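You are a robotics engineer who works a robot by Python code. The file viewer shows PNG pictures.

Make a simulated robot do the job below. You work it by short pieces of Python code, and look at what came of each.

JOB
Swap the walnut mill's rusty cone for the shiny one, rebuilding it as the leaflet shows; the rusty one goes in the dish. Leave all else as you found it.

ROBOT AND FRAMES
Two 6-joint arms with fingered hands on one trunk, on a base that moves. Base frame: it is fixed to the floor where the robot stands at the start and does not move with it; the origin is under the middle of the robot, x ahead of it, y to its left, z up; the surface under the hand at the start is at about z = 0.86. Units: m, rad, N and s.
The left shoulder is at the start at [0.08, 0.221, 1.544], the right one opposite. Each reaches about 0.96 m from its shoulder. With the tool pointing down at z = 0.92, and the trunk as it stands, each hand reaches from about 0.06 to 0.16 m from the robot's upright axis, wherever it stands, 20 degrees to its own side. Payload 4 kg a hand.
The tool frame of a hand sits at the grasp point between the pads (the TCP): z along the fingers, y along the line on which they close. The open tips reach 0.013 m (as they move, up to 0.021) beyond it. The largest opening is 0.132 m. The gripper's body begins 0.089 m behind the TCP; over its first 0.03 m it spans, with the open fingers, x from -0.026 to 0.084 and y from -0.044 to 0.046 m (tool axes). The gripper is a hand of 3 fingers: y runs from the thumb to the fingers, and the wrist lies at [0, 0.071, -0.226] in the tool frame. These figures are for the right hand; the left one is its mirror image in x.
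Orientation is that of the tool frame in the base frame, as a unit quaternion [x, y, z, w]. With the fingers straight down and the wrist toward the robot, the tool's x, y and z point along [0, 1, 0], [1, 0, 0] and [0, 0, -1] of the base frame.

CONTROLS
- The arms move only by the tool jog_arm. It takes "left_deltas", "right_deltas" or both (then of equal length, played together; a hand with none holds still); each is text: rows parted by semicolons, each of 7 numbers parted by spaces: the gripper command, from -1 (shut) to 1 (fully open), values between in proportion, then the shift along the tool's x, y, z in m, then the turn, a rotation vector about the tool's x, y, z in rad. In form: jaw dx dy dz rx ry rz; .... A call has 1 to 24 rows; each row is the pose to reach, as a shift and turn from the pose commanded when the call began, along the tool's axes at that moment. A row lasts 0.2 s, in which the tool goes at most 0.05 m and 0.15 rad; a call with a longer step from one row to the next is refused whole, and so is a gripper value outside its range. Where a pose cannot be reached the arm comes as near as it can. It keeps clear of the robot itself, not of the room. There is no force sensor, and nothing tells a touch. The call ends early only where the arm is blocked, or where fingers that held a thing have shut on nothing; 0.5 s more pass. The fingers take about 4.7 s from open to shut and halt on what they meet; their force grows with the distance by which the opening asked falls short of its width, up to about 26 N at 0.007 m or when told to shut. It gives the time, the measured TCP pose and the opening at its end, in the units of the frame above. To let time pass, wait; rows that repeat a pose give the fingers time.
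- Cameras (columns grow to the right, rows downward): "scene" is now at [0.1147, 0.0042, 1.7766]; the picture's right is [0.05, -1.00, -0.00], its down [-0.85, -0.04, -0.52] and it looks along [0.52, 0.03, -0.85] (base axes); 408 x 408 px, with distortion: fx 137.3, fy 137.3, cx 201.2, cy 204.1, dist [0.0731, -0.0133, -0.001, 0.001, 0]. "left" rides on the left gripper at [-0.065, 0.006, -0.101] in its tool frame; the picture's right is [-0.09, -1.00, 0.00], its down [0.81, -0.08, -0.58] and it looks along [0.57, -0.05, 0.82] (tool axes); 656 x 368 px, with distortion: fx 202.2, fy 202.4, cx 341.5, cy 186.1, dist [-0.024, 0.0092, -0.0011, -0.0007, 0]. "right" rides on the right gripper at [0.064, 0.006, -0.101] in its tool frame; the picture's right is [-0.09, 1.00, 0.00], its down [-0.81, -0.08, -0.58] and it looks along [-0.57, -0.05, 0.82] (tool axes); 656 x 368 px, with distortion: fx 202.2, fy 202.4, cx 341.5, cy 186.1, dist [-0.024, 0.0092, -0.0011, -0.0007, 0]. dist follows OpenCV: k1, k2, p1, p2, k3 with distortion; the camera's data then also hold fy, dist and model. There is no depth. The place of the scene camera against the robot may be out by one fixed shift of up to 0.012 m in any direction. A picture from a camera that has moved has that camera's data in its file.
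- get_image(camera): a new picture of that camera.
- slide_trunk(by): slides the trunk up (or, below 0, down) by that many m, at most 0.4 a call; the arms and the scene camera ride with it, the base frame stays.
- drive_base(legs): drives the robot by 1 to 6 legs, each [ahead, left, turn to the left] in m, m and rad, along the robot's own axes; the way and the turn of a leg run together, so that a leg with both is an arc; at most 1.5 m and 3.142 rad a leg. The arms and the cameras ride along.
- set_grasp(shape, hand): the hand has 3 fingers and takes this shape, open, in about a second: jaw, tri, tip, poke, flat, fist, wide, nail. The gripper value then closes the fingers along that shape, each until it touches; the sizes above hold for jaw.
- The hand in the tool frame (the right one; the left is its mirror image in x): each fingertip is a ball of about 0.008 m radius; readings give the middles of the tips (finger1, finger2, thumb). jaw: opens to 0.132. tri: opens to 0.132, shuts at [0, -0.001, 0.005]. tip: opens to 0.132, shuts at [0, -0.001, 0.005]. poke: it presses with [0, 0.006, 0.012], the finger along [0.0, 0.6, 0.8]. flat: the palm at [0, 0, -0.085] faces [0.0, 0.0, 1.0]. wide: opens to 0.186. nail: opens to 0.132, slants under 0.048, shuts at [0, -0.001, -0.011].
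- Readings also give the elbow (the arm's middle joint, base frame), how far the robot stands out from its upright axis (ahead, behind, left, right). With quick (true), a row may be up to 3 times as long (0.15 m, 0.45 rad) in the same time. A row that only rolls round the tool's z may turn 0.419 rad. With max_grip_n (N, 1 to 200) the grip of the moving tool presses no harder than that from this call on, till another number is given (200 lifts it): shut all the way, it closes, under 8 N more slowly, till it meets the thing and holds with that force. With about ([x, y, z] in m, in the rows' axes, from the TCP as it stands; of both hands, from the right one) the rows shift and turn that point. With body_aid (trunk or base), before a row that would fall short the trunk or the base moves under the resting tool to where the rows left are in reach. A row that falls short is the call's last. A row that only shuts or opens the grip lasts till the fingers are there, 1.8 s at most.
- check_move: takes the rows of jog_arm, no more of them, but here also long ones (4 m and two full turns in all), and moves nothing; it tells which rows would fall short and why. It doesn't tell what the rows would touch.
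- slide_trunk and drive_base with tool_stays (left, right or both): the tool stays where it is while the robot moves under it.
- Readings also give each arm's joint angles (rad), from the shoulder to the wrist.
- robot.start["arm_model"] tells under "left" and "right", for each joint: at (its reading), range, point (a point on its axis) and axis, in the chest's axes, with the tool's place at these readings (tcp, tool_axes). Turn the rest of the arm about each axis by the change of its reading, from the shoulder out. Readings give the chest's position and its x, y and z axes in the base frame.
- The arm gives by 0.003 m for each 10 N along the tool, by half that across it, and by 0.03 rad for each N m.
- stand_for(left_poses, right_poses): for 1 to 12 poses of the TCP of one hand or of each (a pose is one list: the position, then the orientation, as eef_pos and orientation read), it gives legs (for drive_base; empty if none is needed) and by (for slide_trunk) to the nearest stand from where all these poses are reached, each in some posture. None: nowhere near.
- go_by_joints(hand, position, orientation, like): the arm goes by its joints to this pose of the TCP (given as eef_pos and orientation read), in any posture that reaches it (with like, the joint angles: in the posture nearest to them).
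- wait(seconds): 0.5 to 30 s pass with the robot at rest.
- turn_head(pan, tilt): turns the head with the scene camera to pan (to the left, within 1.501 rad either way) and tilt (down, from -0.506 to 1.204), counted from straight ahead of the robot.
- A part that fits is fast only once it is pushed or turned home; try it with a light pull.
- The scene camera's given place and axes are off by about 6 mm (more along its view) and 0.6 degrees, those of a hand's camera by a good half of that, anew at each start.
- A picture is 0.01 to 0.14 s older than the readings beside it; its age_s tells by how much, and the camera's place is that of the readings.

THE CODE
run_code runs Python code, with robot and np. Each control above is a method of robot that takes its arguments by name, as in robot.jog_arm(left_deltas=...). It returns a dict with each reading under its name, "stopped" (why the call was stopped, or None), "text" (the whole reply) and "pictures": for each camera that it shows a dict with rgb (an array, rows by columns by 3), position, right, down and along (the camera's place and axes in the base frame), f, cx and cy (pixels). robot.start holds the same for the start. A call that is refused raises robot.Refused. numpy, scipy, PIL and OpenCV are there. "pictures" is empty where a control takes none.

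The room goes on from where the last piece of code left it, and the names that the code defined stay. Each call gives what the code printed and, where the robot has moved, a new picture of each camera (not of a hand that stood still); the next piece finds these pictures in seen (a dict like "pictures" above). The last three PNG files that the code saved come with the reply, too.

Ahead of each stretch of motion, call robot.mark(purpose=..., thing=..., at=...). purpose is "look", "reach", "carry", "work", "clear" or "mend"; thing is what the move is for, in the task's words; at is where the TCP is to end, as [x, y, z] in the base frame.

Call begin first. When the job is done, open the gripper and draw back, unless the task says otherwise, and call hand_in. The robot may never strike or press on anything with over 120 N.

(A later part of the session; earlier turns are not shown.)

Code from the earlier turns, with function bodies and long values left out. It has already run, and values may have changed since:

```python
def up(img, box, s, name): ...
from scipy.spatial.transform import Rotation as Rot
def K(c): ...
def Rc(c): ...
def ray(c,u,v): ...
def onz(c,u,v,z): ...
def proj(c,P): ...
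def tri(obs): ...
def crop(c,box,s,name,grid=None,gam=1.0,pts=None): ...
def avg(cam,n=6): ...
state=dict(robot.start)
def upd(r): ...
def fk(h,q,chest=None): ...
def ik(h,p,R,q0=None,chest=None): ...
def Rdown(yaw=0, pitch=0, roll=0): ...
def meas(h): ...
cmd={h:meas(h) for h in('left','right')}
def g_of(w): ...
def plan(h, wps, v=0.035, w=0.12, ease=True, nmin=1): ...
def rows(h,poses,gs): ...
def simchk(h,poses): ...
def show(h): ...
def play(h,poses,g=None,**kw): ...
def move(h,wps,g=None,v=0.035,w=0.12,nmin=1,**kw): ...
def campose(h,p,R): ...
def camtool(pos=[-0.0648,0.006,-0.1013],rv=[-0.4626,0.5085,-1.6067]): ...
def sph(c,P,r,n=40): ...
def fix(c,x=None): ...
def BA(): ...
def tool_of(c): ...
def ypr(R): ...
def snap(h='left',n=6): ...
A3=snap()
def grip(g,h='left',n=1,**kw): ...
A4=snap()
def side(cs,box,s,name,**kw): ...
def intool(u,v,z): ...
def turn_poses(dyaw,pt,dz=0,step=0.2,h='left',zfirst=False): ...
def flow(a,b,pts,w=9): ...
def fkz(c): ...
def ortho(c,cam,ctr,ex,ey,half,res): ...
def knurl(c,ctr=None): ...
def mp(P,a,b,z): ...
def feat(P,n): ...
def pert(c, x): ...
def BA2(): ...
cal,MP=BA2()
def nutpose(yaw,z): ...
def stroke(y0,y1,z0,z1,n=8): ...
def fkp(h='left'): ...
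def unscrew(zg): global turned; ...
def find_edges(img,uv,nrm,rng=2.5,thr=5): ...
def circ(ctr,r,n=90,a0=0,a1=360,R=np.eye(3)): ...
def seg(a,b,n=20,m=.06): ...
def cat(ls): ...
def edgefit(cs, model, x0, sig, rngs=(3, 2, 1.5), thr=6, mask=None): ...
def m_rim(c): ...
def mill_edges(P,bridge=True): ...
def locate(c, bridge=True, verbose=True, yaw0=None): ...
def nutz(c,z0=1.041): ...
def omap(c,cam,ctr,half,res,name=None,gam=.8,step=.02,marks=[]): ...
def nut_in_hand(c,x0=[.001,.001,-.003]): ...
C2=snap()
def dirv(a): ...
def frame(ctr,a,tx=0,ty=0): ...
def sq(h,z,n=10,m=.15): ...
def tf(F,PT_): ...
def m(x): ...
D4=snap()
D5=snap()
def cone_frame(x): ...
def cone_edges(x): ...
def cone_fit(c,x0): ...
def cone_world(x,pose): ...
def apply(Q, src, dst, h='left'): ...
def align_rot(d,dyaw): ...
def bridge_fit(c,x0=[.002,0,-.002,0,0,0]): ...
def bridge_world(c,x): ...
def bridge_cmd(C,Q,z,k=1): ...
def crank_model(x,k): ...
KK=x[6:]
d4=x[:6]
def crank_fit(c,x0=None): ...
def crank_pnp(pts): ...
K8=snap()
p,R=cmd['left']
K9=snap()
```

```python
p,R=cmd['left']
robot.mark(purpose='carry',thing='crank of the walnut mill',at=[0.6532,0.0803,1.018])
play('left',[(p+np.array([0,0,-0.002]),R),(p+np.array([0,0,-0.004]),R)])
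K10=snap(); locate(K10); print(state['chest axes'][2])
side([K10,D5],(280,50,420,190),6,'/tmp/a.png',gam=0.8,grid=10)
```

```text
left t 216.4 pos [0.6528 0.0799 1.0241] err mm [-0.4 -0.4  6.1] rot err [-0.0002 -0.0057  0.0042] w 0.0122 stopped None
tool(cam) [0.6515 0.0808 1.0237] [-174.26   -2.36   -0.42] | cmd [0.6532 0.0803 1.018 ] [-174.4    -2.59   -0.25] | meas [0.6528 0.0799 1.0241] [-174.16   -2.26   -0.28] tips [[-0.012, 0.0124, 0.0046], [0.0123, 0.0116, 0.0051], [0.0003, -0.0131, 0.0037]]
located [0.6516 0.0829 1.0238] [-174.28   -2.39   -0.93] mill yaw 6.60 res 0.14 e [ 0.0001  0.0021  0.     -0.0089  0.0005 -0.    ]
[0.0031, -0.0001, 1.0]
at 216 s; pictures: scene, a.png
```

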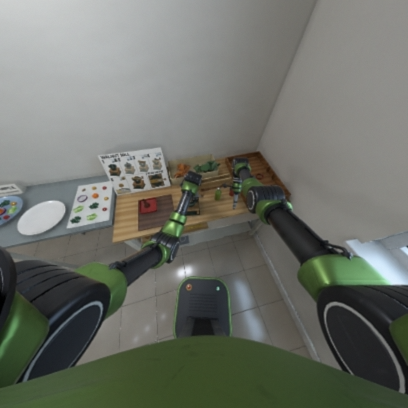

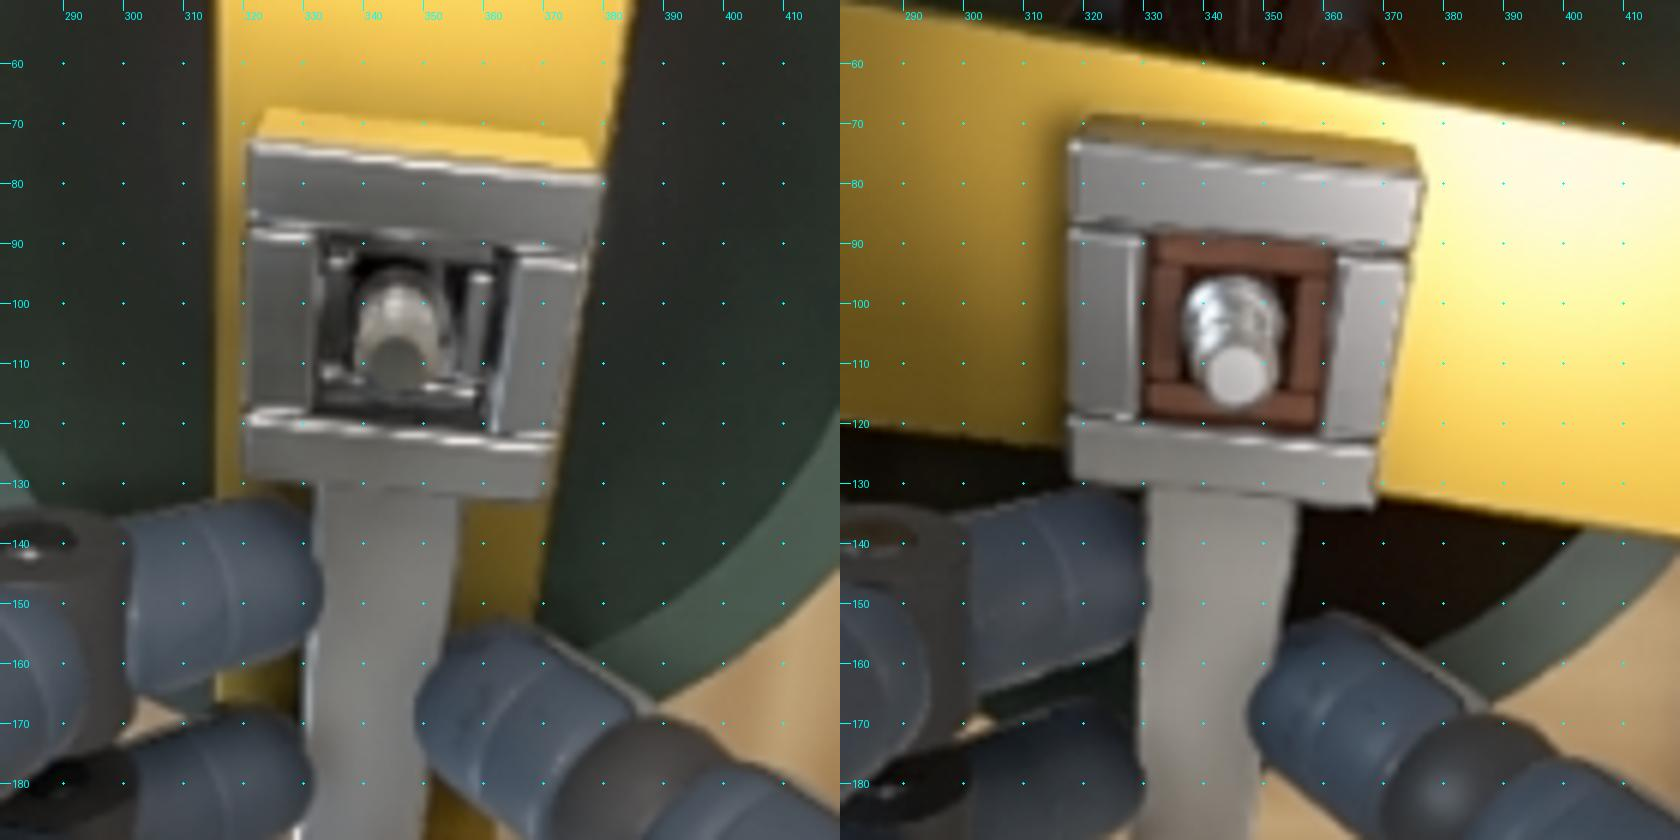

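```python
p,R=cmd['left']
robot.mark(purpose='clear',thing='crank of the walnut mill',at=[0.6525,0.0803,1.0225])
q=(np.array([0.6527,0.0803,1.0215]),R)
play('left',[q,q],[-1,g_of(0.024)])
K11=snap(); locate(K11); print(state['chest axes'][2])
side([K11,D5],(280,50,420,190),6,'/tmp/a.png',gam=0.8,grid=10)
```

```text
left t 218.0 pos [0.6514 0.0807 1.0245] err mm [-1.3  0.4  3. ] rot err [-0.0033 -0.0002  0.0071] w 0.0234 stopped None
tool(cam) [0.6514 0.0823 1.0228] [-174.18   -2.47   -0.37] | cmd [0.6527 0.0803 1.0215] [-174.4    -2.59   -0.25] | meas [0.6514 0.0807 1.0245] [-174.     -2.57   -0.46] tips [[-0.0125, 0.0199, 0.0051], [0.0116, 0.0196, 0.0052], [-0.0004, -0.021, 0.0036]]
located [0.6508 0.0829 1.0241] [-174.2    -2.71   -1.01] mill yaw 6.78 res 0.12 e [-0.0006  0.0006  0.0014 -0.0113  0.0043  0.    ]
[0.0035, -0.0002, 1.0]
at 218 s; pictures: scene, left, a.png
```

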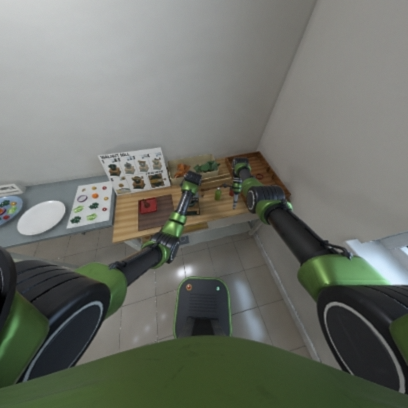

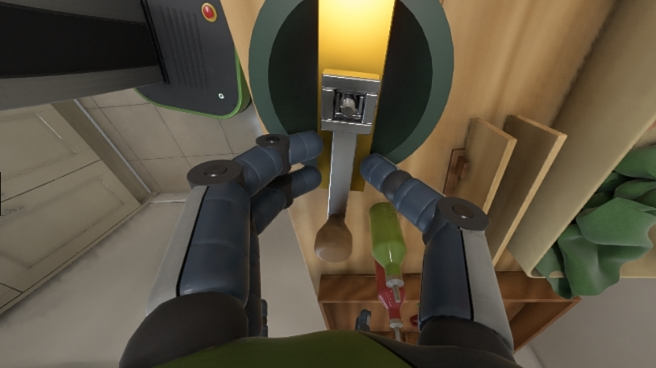

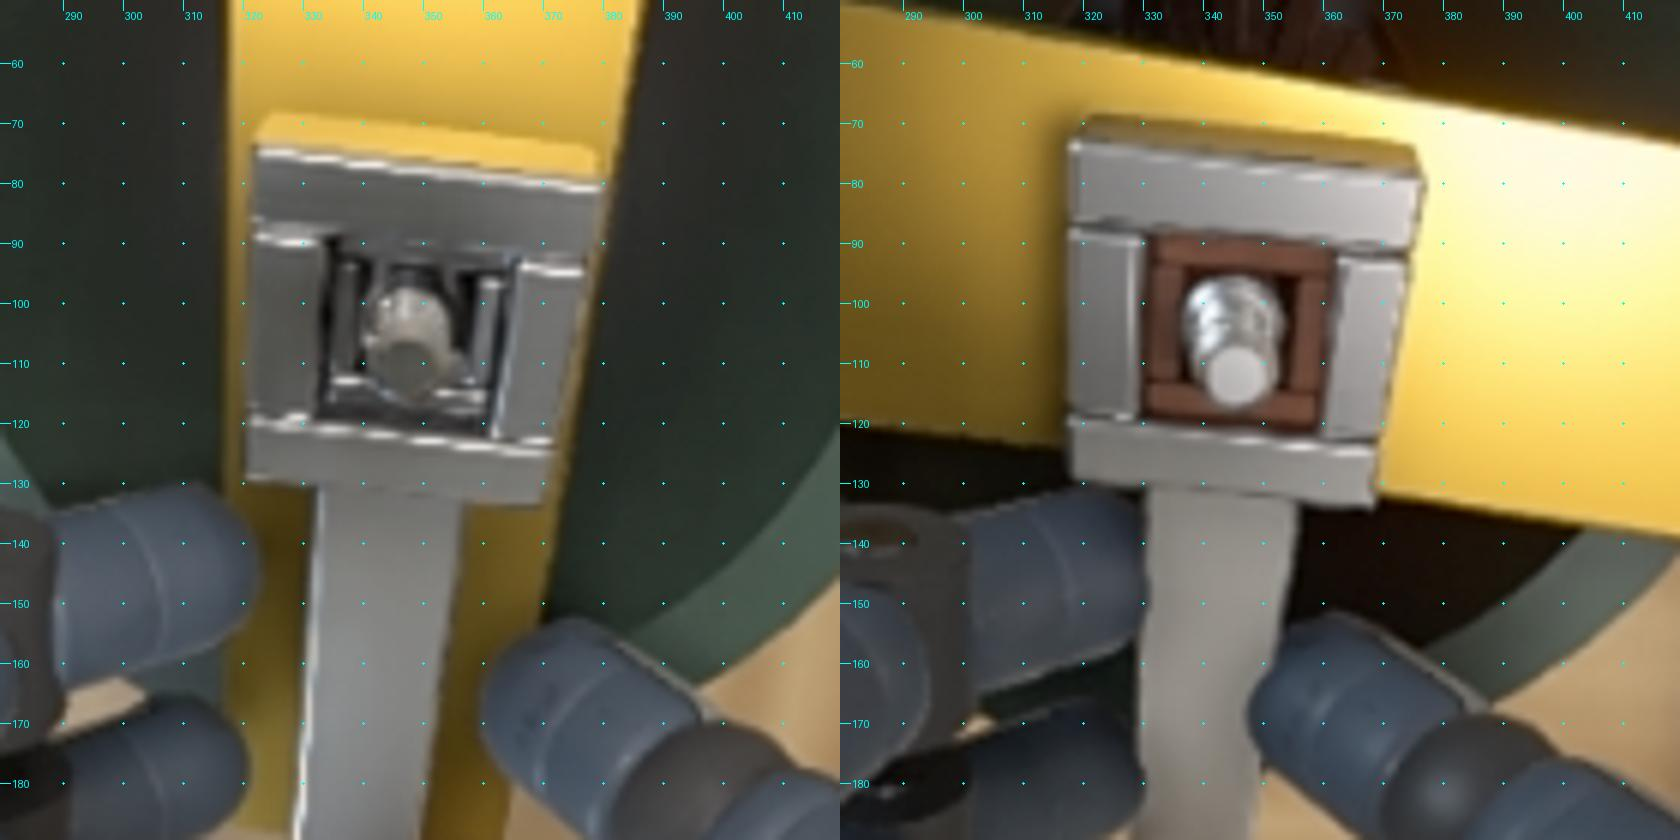

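```python
print(KK, d4)
for nm,c in [('D4',D4),('D5',D5),('K9',K9),('K10',K10),('K11',K11)]:
    x=crank_fit(c); locate(c,verbose=False); p,R=c['loc']
    Rk=R@Rot.from_rotvec(x[3:]).as_matrix()
    print(nm,'world',p+R@x[:3],'normal',Rk[:,2],'xaxis',Rk[:,0])
crop(K11,(300,55,400,145),10,'/tmp/a.png',gam=0.7,pts=K11['kuv'])
crop(K11,(300,55,400,145),10,'/tmp/b.png',gam=0.7,grid=10)
```

```text
[ 0.0823 -0.0184  0.0123  0.0125  0.0065 -0.0029] [-0.0364 -0.0002 -0.0053  0.0001 -0.     -0.0153]
crank in hand [-36.49  -0.05  -5.94] [ 0.88 -0.52 -1.13] sd [0.26 0.29 0.08] res 0.24
D4 world [0.6474 0.12   1.0267] normal [-0.005   0.0163 -0.9999] xaxis [ 0.9816  0.191  -0.0018]
crank in hand [-36.63   0.83  -6.02] [ 2.63 -0.31 -0.34] sd [0.26 0.33 0.09] res 0.32
D5 world [0.6474 0.1193 1.0272] normal [-0.0074  0.0514 -0.9986] xaxis [0.9841 0.1774 0.0018]
crank in hand [-35.64   0.44  -0.13] [ 3.32  4.38 -1.04] sd [0.31 0.42 0.12] res 0.30
K9 world [0.6472 0.1183 1.0252] normal [ 0.0188 -0.0812 -0.9965] xaxis [ 0.1191 -0.9894  0.0829]
crank in hand [-35.43  -1.81   0.34] [1.14 3.07 1.22] sd [0.3  0.37 0.11] res 0.26
K10 world [0.6498 0.1183 1.0229] normal [-0.017  -0.0678 -0.9976] xaxis [ 0.0805 -0.9946  0.0663]
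crank in hand [-35.77   0.13  -4.6 ] [ 3.8  -1.99 -0.3 ] sd [0.27 0.24 0.07] res 0.25
K11 world [0.6472 0.1186 1.0283] normal [ 0.0151  0.0237 -0.9996] xaxis [ 0.1062 -0.9941 -0.022 ]
at 218 s; pictures: a.png, b.png
```

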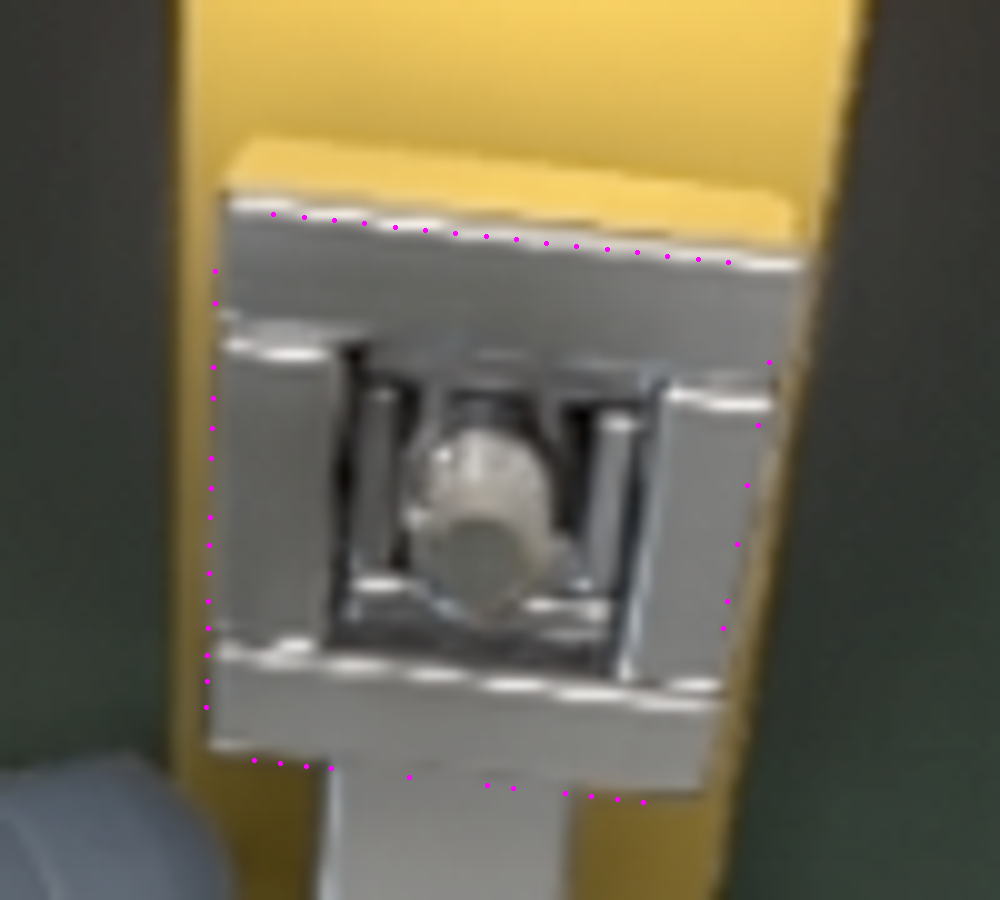

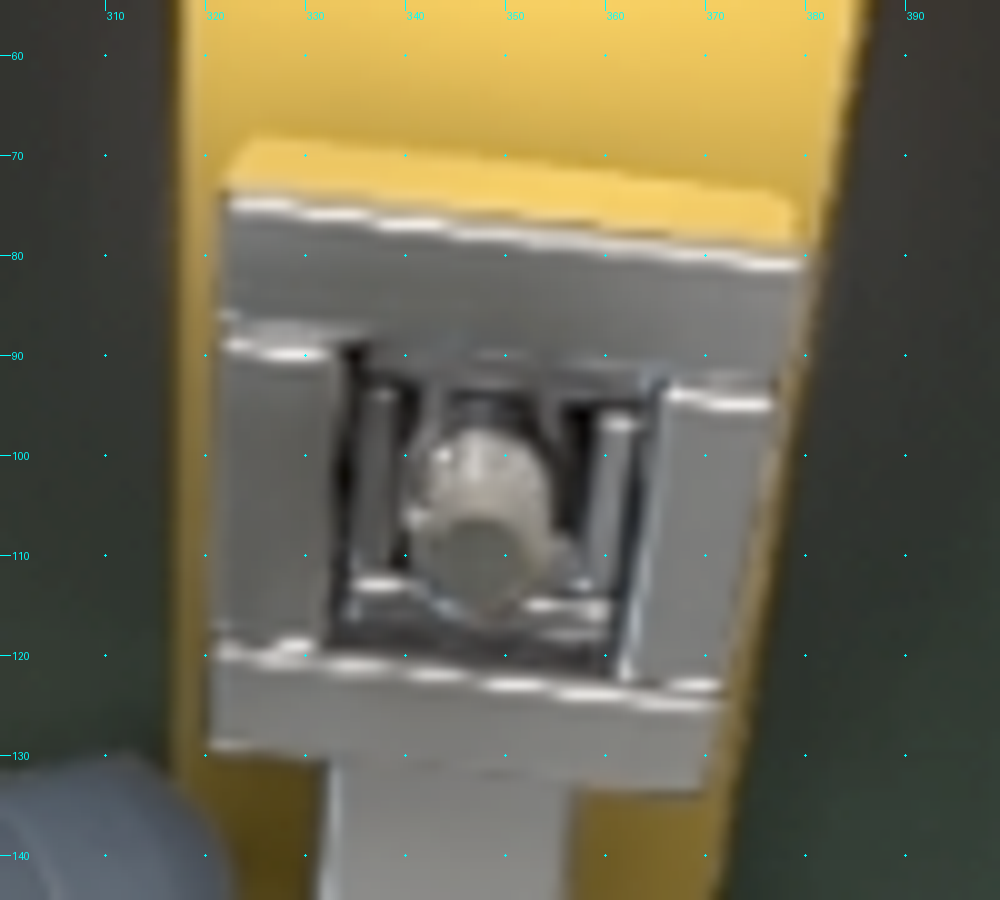

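```python
robot.mark(purpose='reach',thing='crank of the walnut mill (hub)',at=[0.6491,0.1173,1.048])
Rp=Rdown(-173.6)
ps=[(np.array([0.6524,0.0800,1.030]),Rdown(-174.3,2.2,0)),
    (np.array([0.6522,0.0800,1.043]),Rdown(-174.1,1.6,0)),
    (np.array([0.6515,0.0860,1.052]),Rdown(-173.9,0.9,0)),
    (np.array([0.6503,0.1020,1.054]),Rdown(-173.7,0.3,0)),
    (np.array([0.6493,0.1140,1.052]),Rp),
    (np.array([0.6491,0.1173,1.048]),Rp)]
assert simchk('left',ps)
play('left',ps,[g_of(.024)]*2+[g_of(.018),g_of(.013),g_of(.008),g_of(.008)])
K12=snap(); locate(K12); print(state['chest axes'][2])
p,R=K12['loc']
for t in K12['tips']: print((p+R@np.array(t)-np.array([0.6473,0.1194,0])).round(4))
crop(K12,(270,110,410,230),7,'/tmp/a.png',gam=0.8,grid=10)
```

```text
n 6 maxerr 0.0000 qmin [-0.28  0.37  0.    1.37 -0.25 -1.23 -2.81] qmax [-0.22  0.42  0.    1.5  -0.22 -1.19 -2.75]
left t 219.9 pos [0.6473 0.1193 1.0504] err mm [-1.8  2.   2.4] rot err [ 0.0015 -0.0013  0.0015] w 0.0081 stopped None
tool(cam) [0.6468 0.1203 1.0516] [-173.73   -0.01    0.16] | cmd [0.6491 0.1173 1.048 ] [-173.6    0.     0. ] | meas [0.6473 0.1193 1.0504] [-173.51    0.08    0.09] tips [[-0.0113, 0.0107, 0.0046], [0.0116, 0.0106, 0.0056], [0.0001, -0.012, 0.0028]]
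located [0.6471 0.1216 1.0505] [-173.73    0.02   -0.35] mill yaw 6.97 res 0.17 e [ 0.0003  0.0013 -0.0011 -0.009  -0.0006 -0.    ]
[0.0036, -0.0002, 1.0]
[-0.0121  0.0123  1.0458]
[-0.0095 -0.0105  1.045 ]
[0.0118 0.0034 1.0477]
at 220 s; pictures: scene, left, a.png
```

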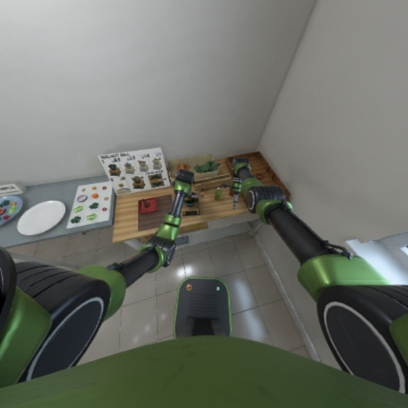

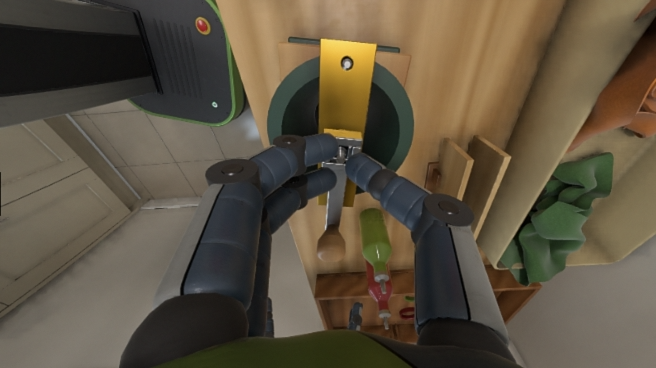

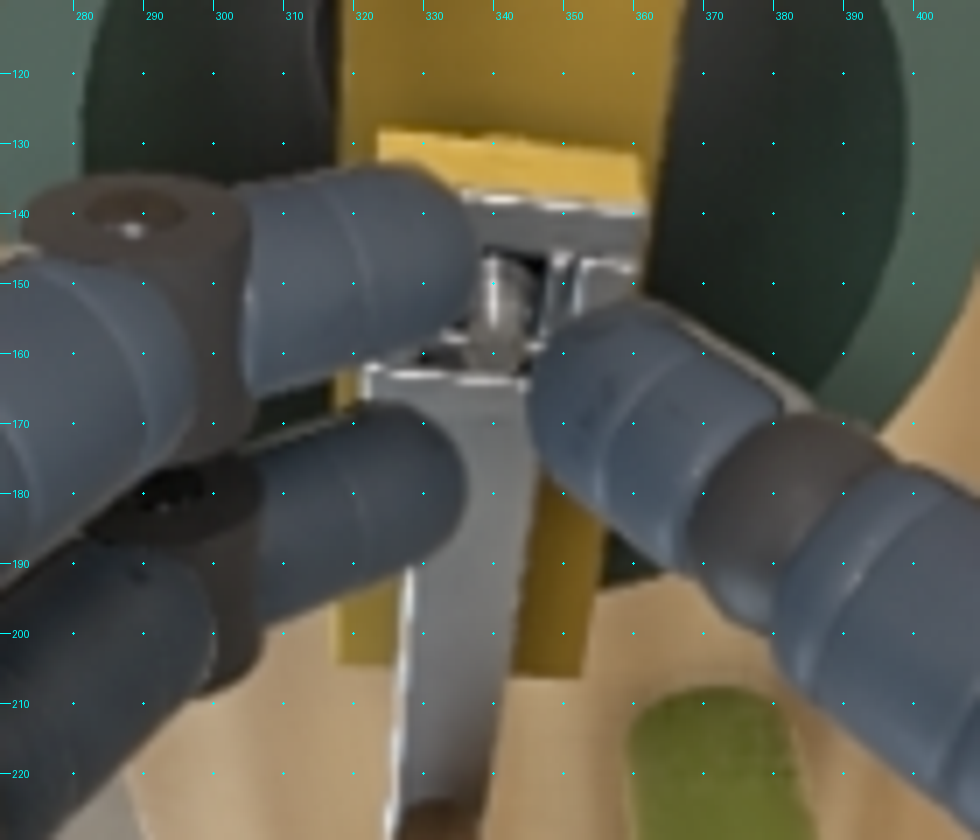

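```python
robot.mark(purpose='work',thing='crank of the walnut mill (press the hub home)',at=[0.6496,0.1161,1.035])
Rp=Rdown(-173.6,3,0)
ps=[(np.array([0.6496,0.1163,1.043]),Rdown(-173.6,2,0)),(np.array([0.6496,0.1161,1.040]),Rp),(np.array([0.6496,0.1161,1.0375]),Rp),(np.array([0.6496,0.1161,1.035]),Rp)]
play('left',ps)
K13=snap(); locate(K13); print(state['chest axes'][2], fkp())
p,R=K13['loc']
for t in K13['tips']: print((p+R@np.array(t)-np.array([0.6473,0.1194,0])).round(4))
side([K12,K13],(280,110,400,270),6,'/tmp/a.png',gam=0.8,grid=10)
```

```text
left t 221.1 pos [0.649  0.1171 1.038 ] err mm [-0.6  1.   3. ] rot err [ 0.0028  0.0016 -0.0014] w 0.0089 stopped None
tool(cam) [0.6478 0.1182 1.0384] [-173.76   -2.99   -0.29] | cmd [0.6496 0.1161 1.035 ] [-173.6    -2.98   -0.33] | meas [0.649  0.1171 1.038 ] [-173.67   -3.07   -0.17] tips [[-0.0113, 0.0107, 0.0046], [0.0112, 0.011, 0.0053], [-0.0001, -0.0129, 0.0035]]
located [0.6475 0.1193 1.0383] [-173.78   -2.97   -0.59] mill yaw 7.07 res 0.17 e [-0.0003  0.0011 -0.0001 -0.0053 -0.0003 -0.    ]
[0.0033, -0.0002, 1.0] [0.6476 0.1176 1.0379]
[-0.0119  0.0099  1.0342]
[-0.0098 -0.0125  1.0337]
[0.0128 0.0013 1.0341]
at 221 s; pictures: scene, left, a.png
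```

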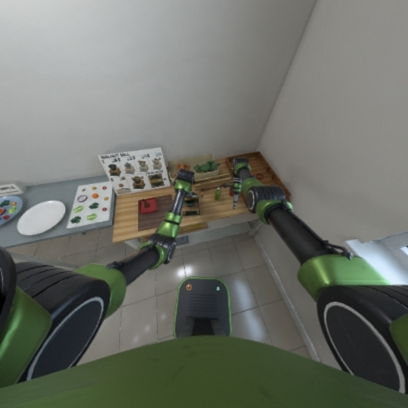

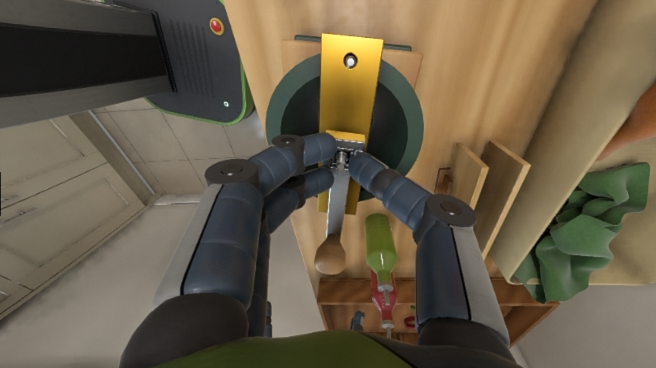

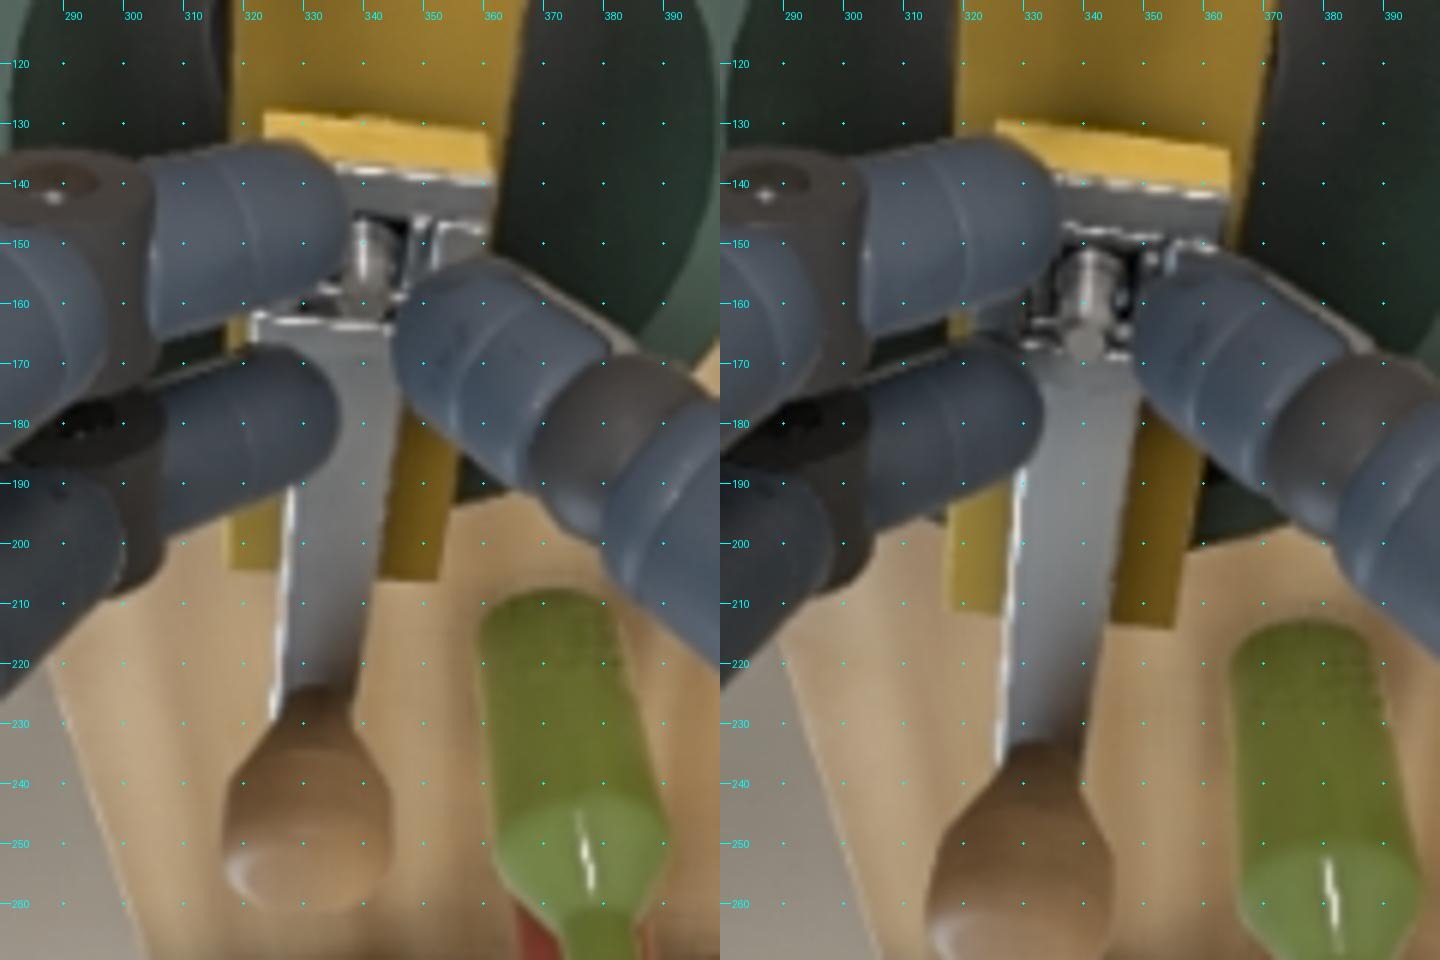

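```python
print(MP)
for c in (A3,A4): locate(c); print(c['cmd'][0],c['w'])
side([A3,K13],(290,110,390,290),6,'/tmp/a.png',gam=0.8,grid=10)
```

```text
{'cx': np.float64(0.6472934608138233), 'cy': np.float64(0.11940623756479185), 'yaw': np.float64(0.11519173063162574), 'bw': np.float64(0.01677266924623567), 'bl': np.float64(0.06375645348172221), 'bz': np.float64(1.0092749095612548), 'pr': np.float64(0.0523618838178286), 'box': np.float64(0.05942206007040961), 'boxz': np.float64(0.9389062445042489), 'base': np.float64(0.06493834842920786), 'basez': np.float64(0.8664519765564451), 'nz0': np.float64(1.040628870857189), 'nz1': np.float64(1.0406857894076151), 'bzb': np.float64(1.0007050139060745), 'ctx': np.float64(0.5568174256060162), 'cty': np.float64(0.30848899568576965), 'ctz': np.float64(0.955951540241011), 'mx': np.float64(0.7685452771113281), 'my': np.float64(0.2866133144280593), 'mz': np.float64(0.8705833745485494), 'lx': np.float64(0.8586302202059864), 'ly': np.float64(0.3087188313971588), 'lz': np.float64(0.8647306381448232), 'l2x': np.float64(0.7416622212448117), 'l2y': np.float64(0.7137061575462239)}
located [0.6483 0.12   1.0364] [-174.32    0.27   -0.39] mill yaw 5.94 res 0.15 e [-0.0012  0.0006 -0.001  -0.0096 -0.0009  0.    ]
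[0.6483 0.1191 1.038 ] 0.0444
located [0.6485 0.1197 1.0361] [-174.36    0.32   -0.35] mill yaw 6.14 res 0.15 e [-0.0015  0.0006 -0.0001 -0.0106 -0.0033  0.    ]
[0.6483 0.1191 1.038 ] 0.0221
at 221 s; pictures: a.png
```

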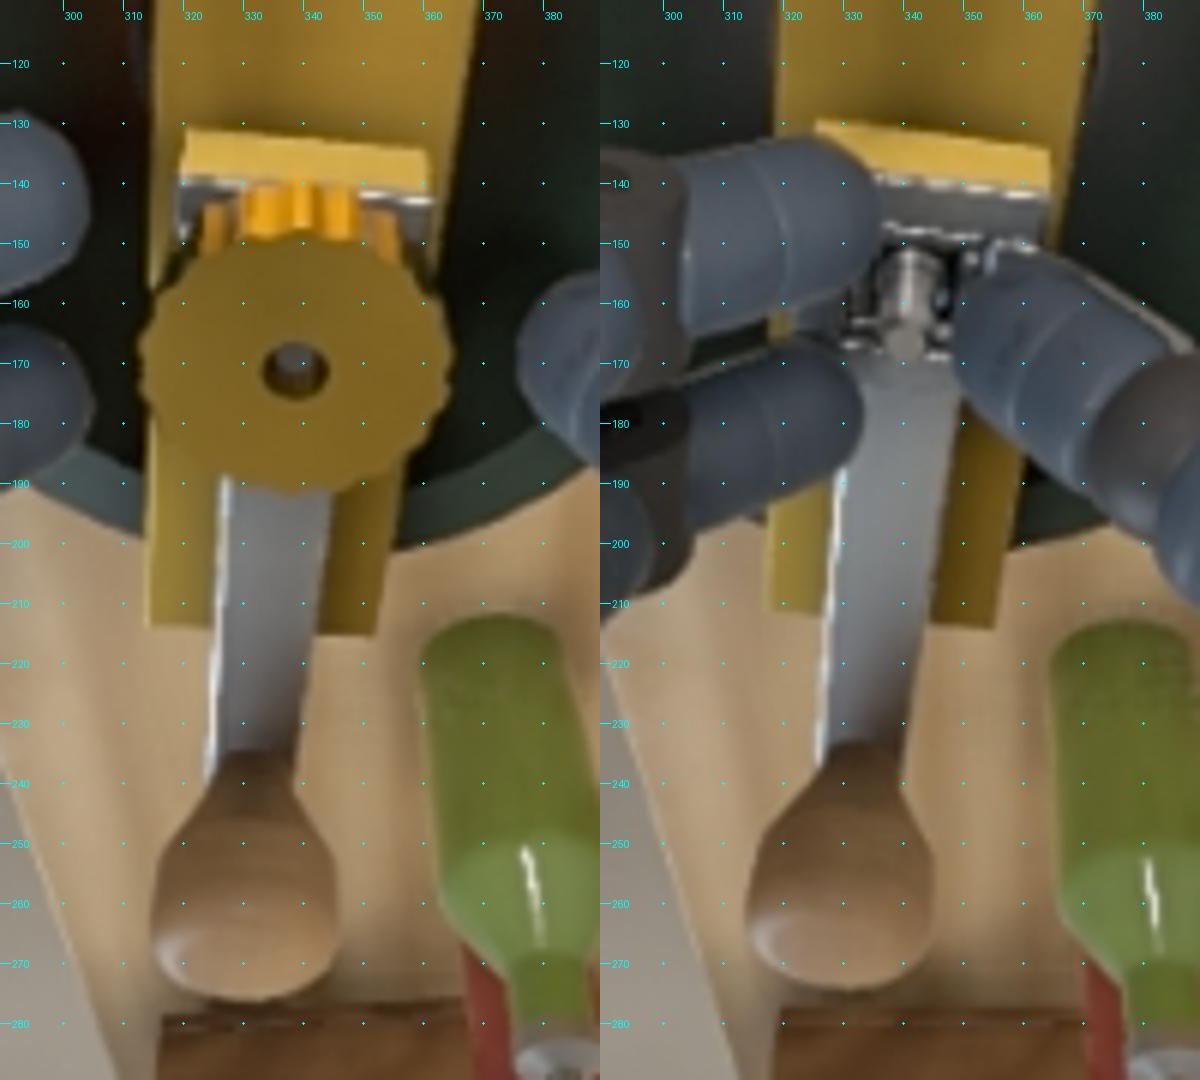

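```python
robot.mark(purpose='work',thing='crank of the walnut mill (press the hub home)',at=[0.6496,0.1161,1.0325])
play('left',[(np.array([0.6496,0.1161,1.0325]),Rp)])
K14=snap(); locate(K14); print(state['chest axes'][2], fkp())
p,R=K14['loc']
for t in K14['tips']: print((p+R@np.array(t)-np.array([0.6473,0.1194,0])).round(4))
side([K13,K14],(300,115,380,195),10,'/tmp/a.png',gam=0.8,grid=10)
crop(C2,(0,0,656,368),2,'/tmp/b.png')
print(C2['cmd'][0],ypr(C2['cmd'][1]),C2['meas'][0],C2['w'],C2['tips']); nut_in_hand(C2)
```

```text
left t 221.8 pos [0.6481 0.1165 1.0375] err mm [-1.5  0.4  5. ] rot err [ 0.0029 -0.0012 -0.0027] w 0.007 stopped None
tool(cam) [0.6484 0.1189 1.0377] [-173.67   -2.88   -0.23] | cmd [0.6496 0.1161 1.0325] [-173.6    -2.98   -0.33] | meas [0.6481 0.1165 1.0375] [-173.75   -2.91   -0.16] tips [[-0.0112, 0.0119, 0.0057], [0.0125, 0.0122, 0.0056], [-0.0001, -0.0129, 0.0035]]
located [0.6478 0.1196 1.0378] [-173.69   -2.83   -0.61] mill yaw 7.11 res 0.15 e [-0.0006  0.0007  0.0001 -0.0067 -0.0009 -0.    ]
[0.003, -0.0001, 1.0] [0.648  0.1179 1.0372]
[-0.0128  0.01    1.0326]
[-0.0105 -0.0136  1.0329]
[0.0131 0.0017 1.0336]
[0.548  0.25   0.8825] [-150.    0.   -0.] [0.5485 0.2494 0.8847] 0.0322 [[-0.012, 0.0189, 0.003], [0.0115, 0.0209, 0.0032], [0.0, -0.0189, 0.0013]]
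nut in hand [ 0.0016  0.0022 -0.0016] [0.0001 0.     0.0002] 0.23758320006871192
at 222 s; pictures: scene, a.png, b.png
```

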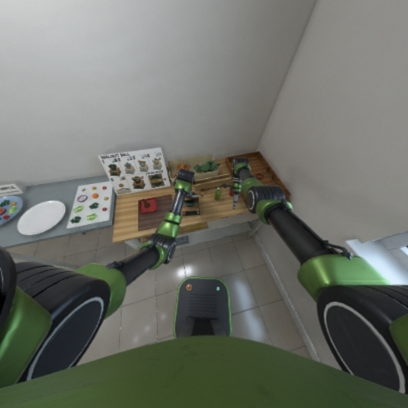

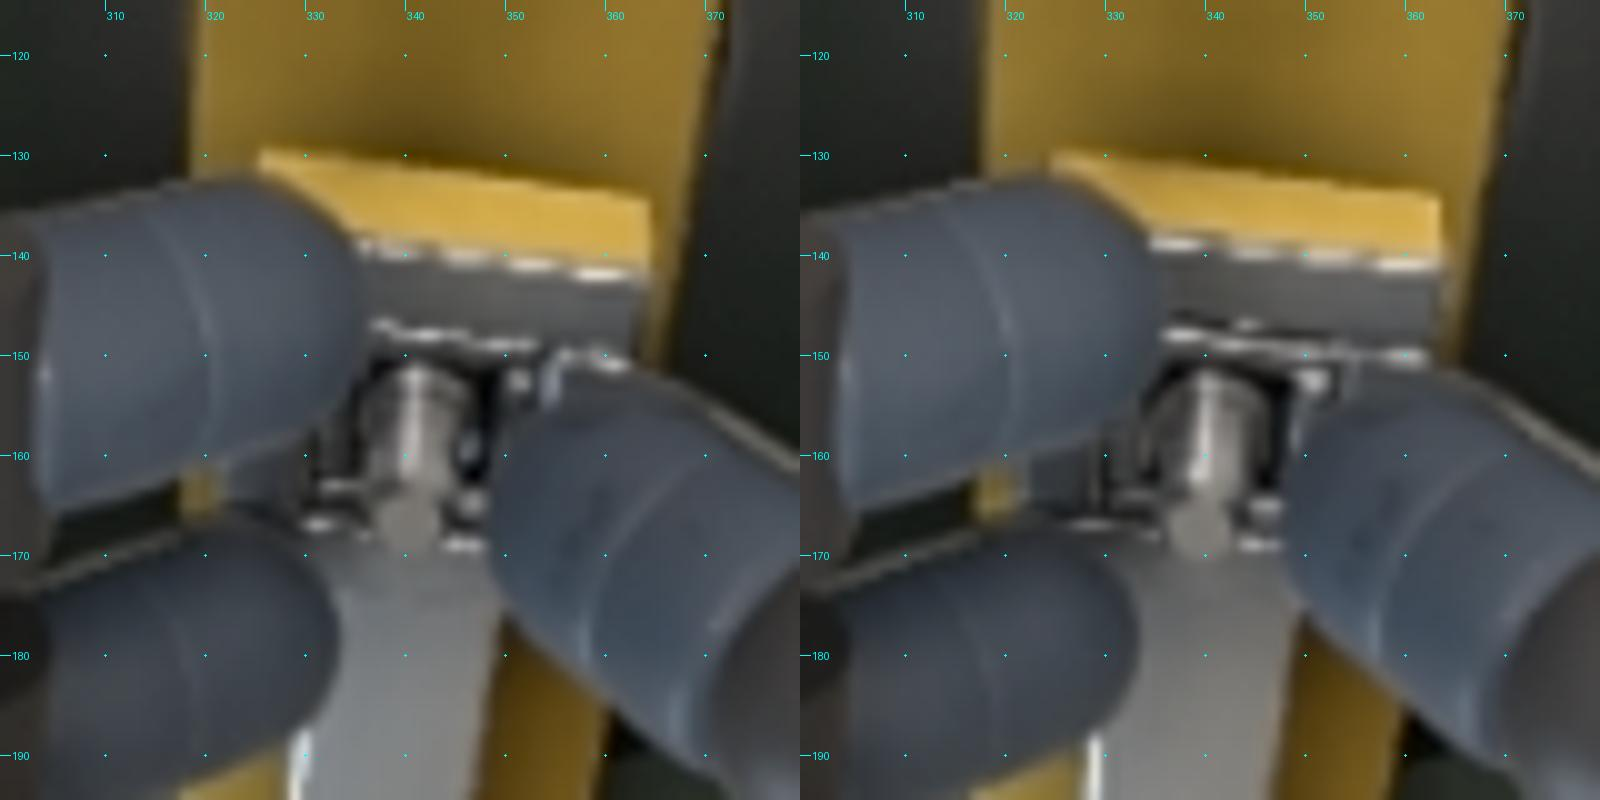

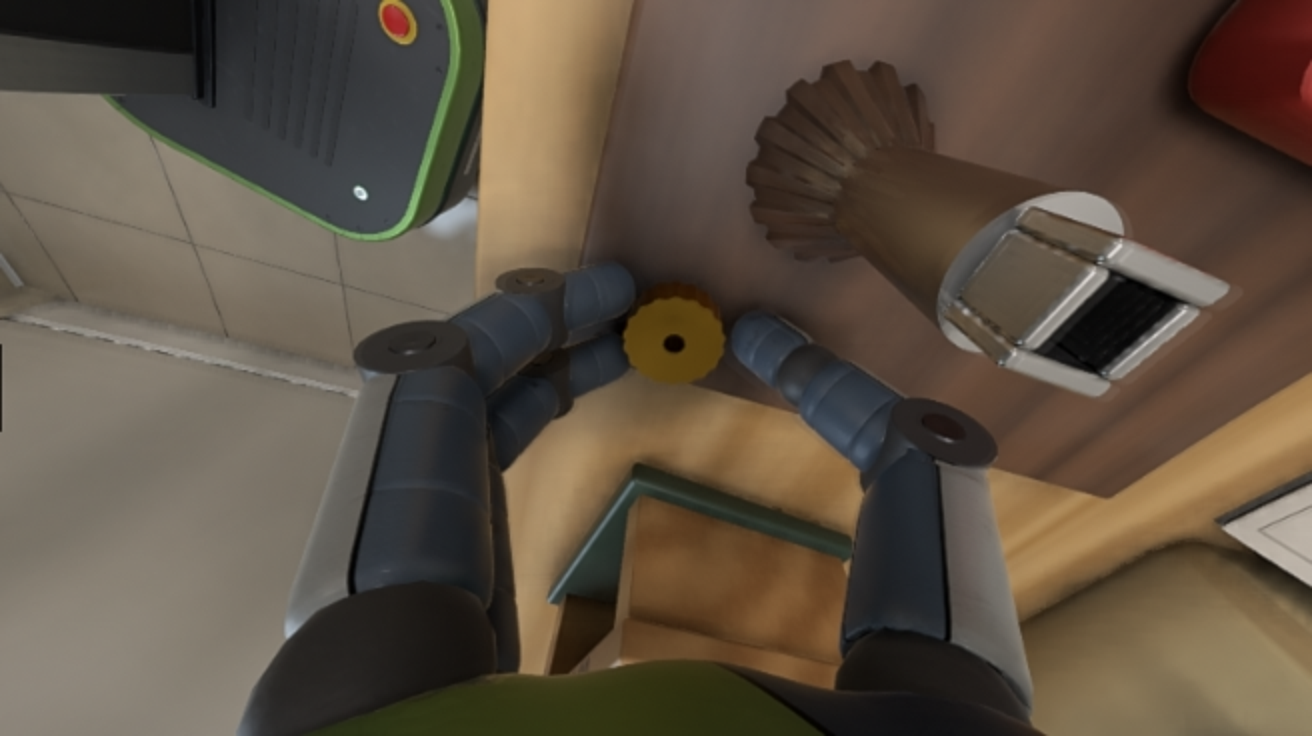

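```python
robot.mark(purpose='reach',thing='cap nut of the walnut mill',at=[0.548,0.250,0.905])
wps=[(np.array([0.6490,0.1170,1.062]),Rdown(-172.5,1.5,0)),(np.array([0.625,0.155,1.078]),Rdown(-166)),(np.array([0.565,0.230,1.04]),Rdown(-154)),(np.array([0.548,0.250,0.96]),Rdown(-150)),(np.array([0.548,0.250,0.905]),Rdown(-150))]
ps=plan('left',wps,0.03,0.12)
for p,R in ps: print(p.round(4))
print(simchk('left',ps))
```

```text
[0.6494 0.1163 1.0497]
[0.6453 0.1231 1.069 ]
[0.6276 0.1512 1.0778]
[0.6102 0.175  1.075 ]
[0.5906 0.1994 1.0651]
[0.5734 0.2201 1.0511]
[0.5625 0.233  1.0348]
[0.5545 0.2424 1.0094]
[0.5491 0.2488 0.9783]
[0.548  0.25   0.9488]
[0.548  0.25   0.9198]
[0.548 0.25  0.905]
n 12 maxerr 0.0000 qmin [-0.22  0.07  0.    1.46 -0.41 -1.35 -2.8 ] qmax [-0.01  0.41  0.    1.8  -0.21 -0.97 -2.48]
True
at 222 s; pictures: none, as the robot has not moved
```

```python
gs=[g_of(w) for w in np.interp(range(len(ps)),[0,7],[0.010,0.042])]
play('left',ps,gs)
N1=snap()
crop(N1,(270,100,410,220),7,'/tmp/a.png',gam=0.8,grid=10)
x=nut_in_hand(N1,[0.0016,0.002,0.021])
```

```text
left t 224.9 pos [0.5444 0.251  0.9076] err mm [-3.6  1.   2.6] rot err [-0.0037 -0.0025 -0.0028] w 0.0402 stopped None
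tool(cam) [0.545  0.2527 0.9081] [-150.24   -0.03   -0.29] | cmd [0.548 0.25  0.905] [-150.    0.   -0.] | meas [0.5444 0.251  0.9076] [-150.16    0.14   -0.21] tips [[-0.0121, 0.0295, 0.0054], [0.0114, 0.0289, 0.0055], [-0.0004, -0.0296, 0.0047]]
nut in hand [ 0.0049 -0.0003  0.0208] [0.0002 0.     0.0003] 0.21198419015444425
at 225 s; pictures: scene, left, a.png
```

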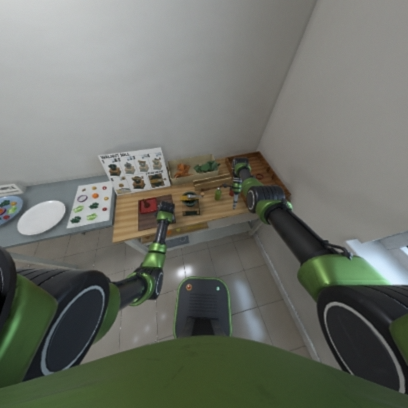

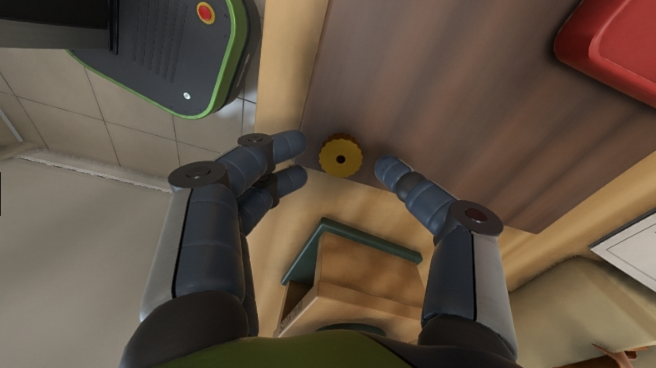

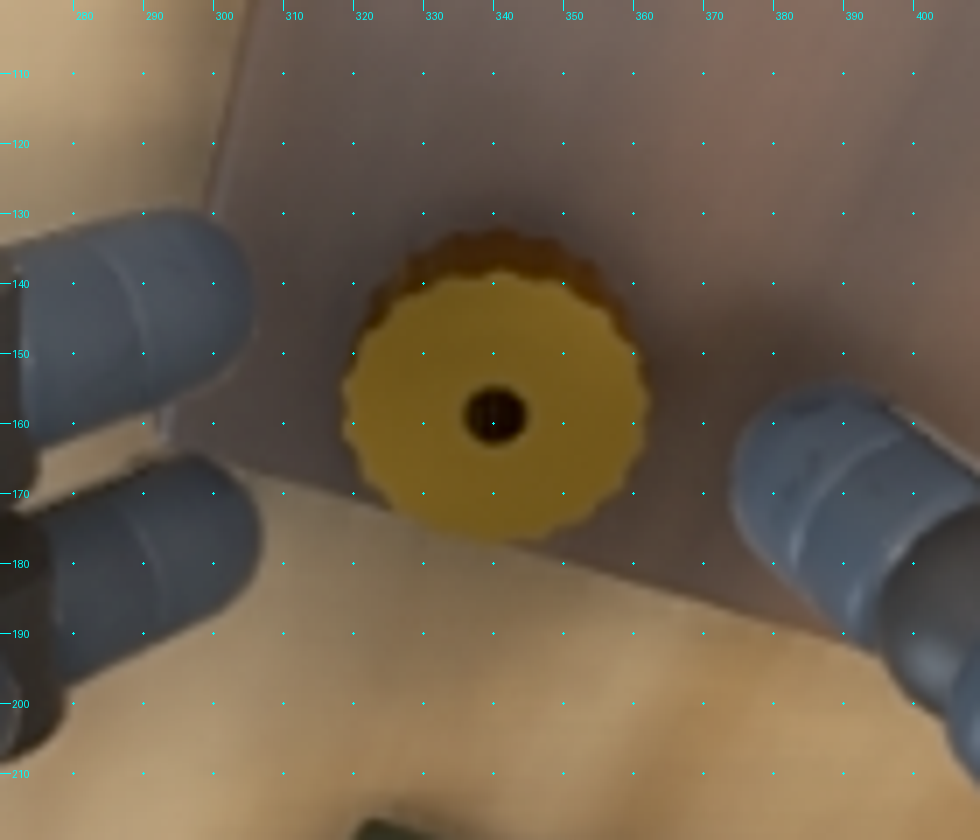

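```python
p,R=cmd['left']
d=R@np.array([0.0037,-0.0016,0.0]); Rn=Rdown(-150,2,0)
tgt=p+d+np.array([0,0,-0.0222])
robot.mark(purpose='reach',thing='cap nut of the walnut mill',at=list(tgt))
play('left',[(p+d*.9+np.array([0,0,-0.008]),Rdown(-150,1.4,0)),(p+d+np.array([0,0,-0.017]),Rn),(tgt,Rn)],[g_of(.042),g_of(.039),g_of(.036)])
print(state['chest axes'][2])
grip(-1,max_grip_n=12)
N2=snap(); x=nut_in_hand(N2,[0.001,0.001,-0.001]); print(state['chest axes'][2])
crop(N2,(270,110,410,220),7,'/tmp/a.png',gam=0.8,grid=10)
```

```text
left t 226.2 pos [0.5507 0.2482 0.8867] err mm [-0.5  0.6  3.9] rot err [ 0.0026 -0.0079 -0.0045] w 0.0358 stopped None
[0.0024, -0.0001, 1.0]
left t 227.7 pos [0.5521 0.2485 0.8853] err mm [0.9 0.9 2.5] rot err [ 0.0043 -0.0089 -0.0045] w 0.0238 stopped None
tool(cam) [0.5504 0.2497 0.8867] [-150.17   -1.14   -0.77] | cmd [0.5512 0.2476 0.8828] [-150.     -1.73   -1.  ] | meas [0.5521 0.2485 0.8853] [-150.26   -1.23   -0.74] tips [[-0.0122, 0.0195, 0.0045], [0.0126, 0.0172, 0.0058], [0.0001, -0.0193, 0.003]]
nut in hand [0.0003 0.0015 0.    ] [0.0001 0.     0.0002] 0.3097820580490001
[0.0031, 0.0001, 1.0]
at 228 s; pictures: scene, left, a.png
```

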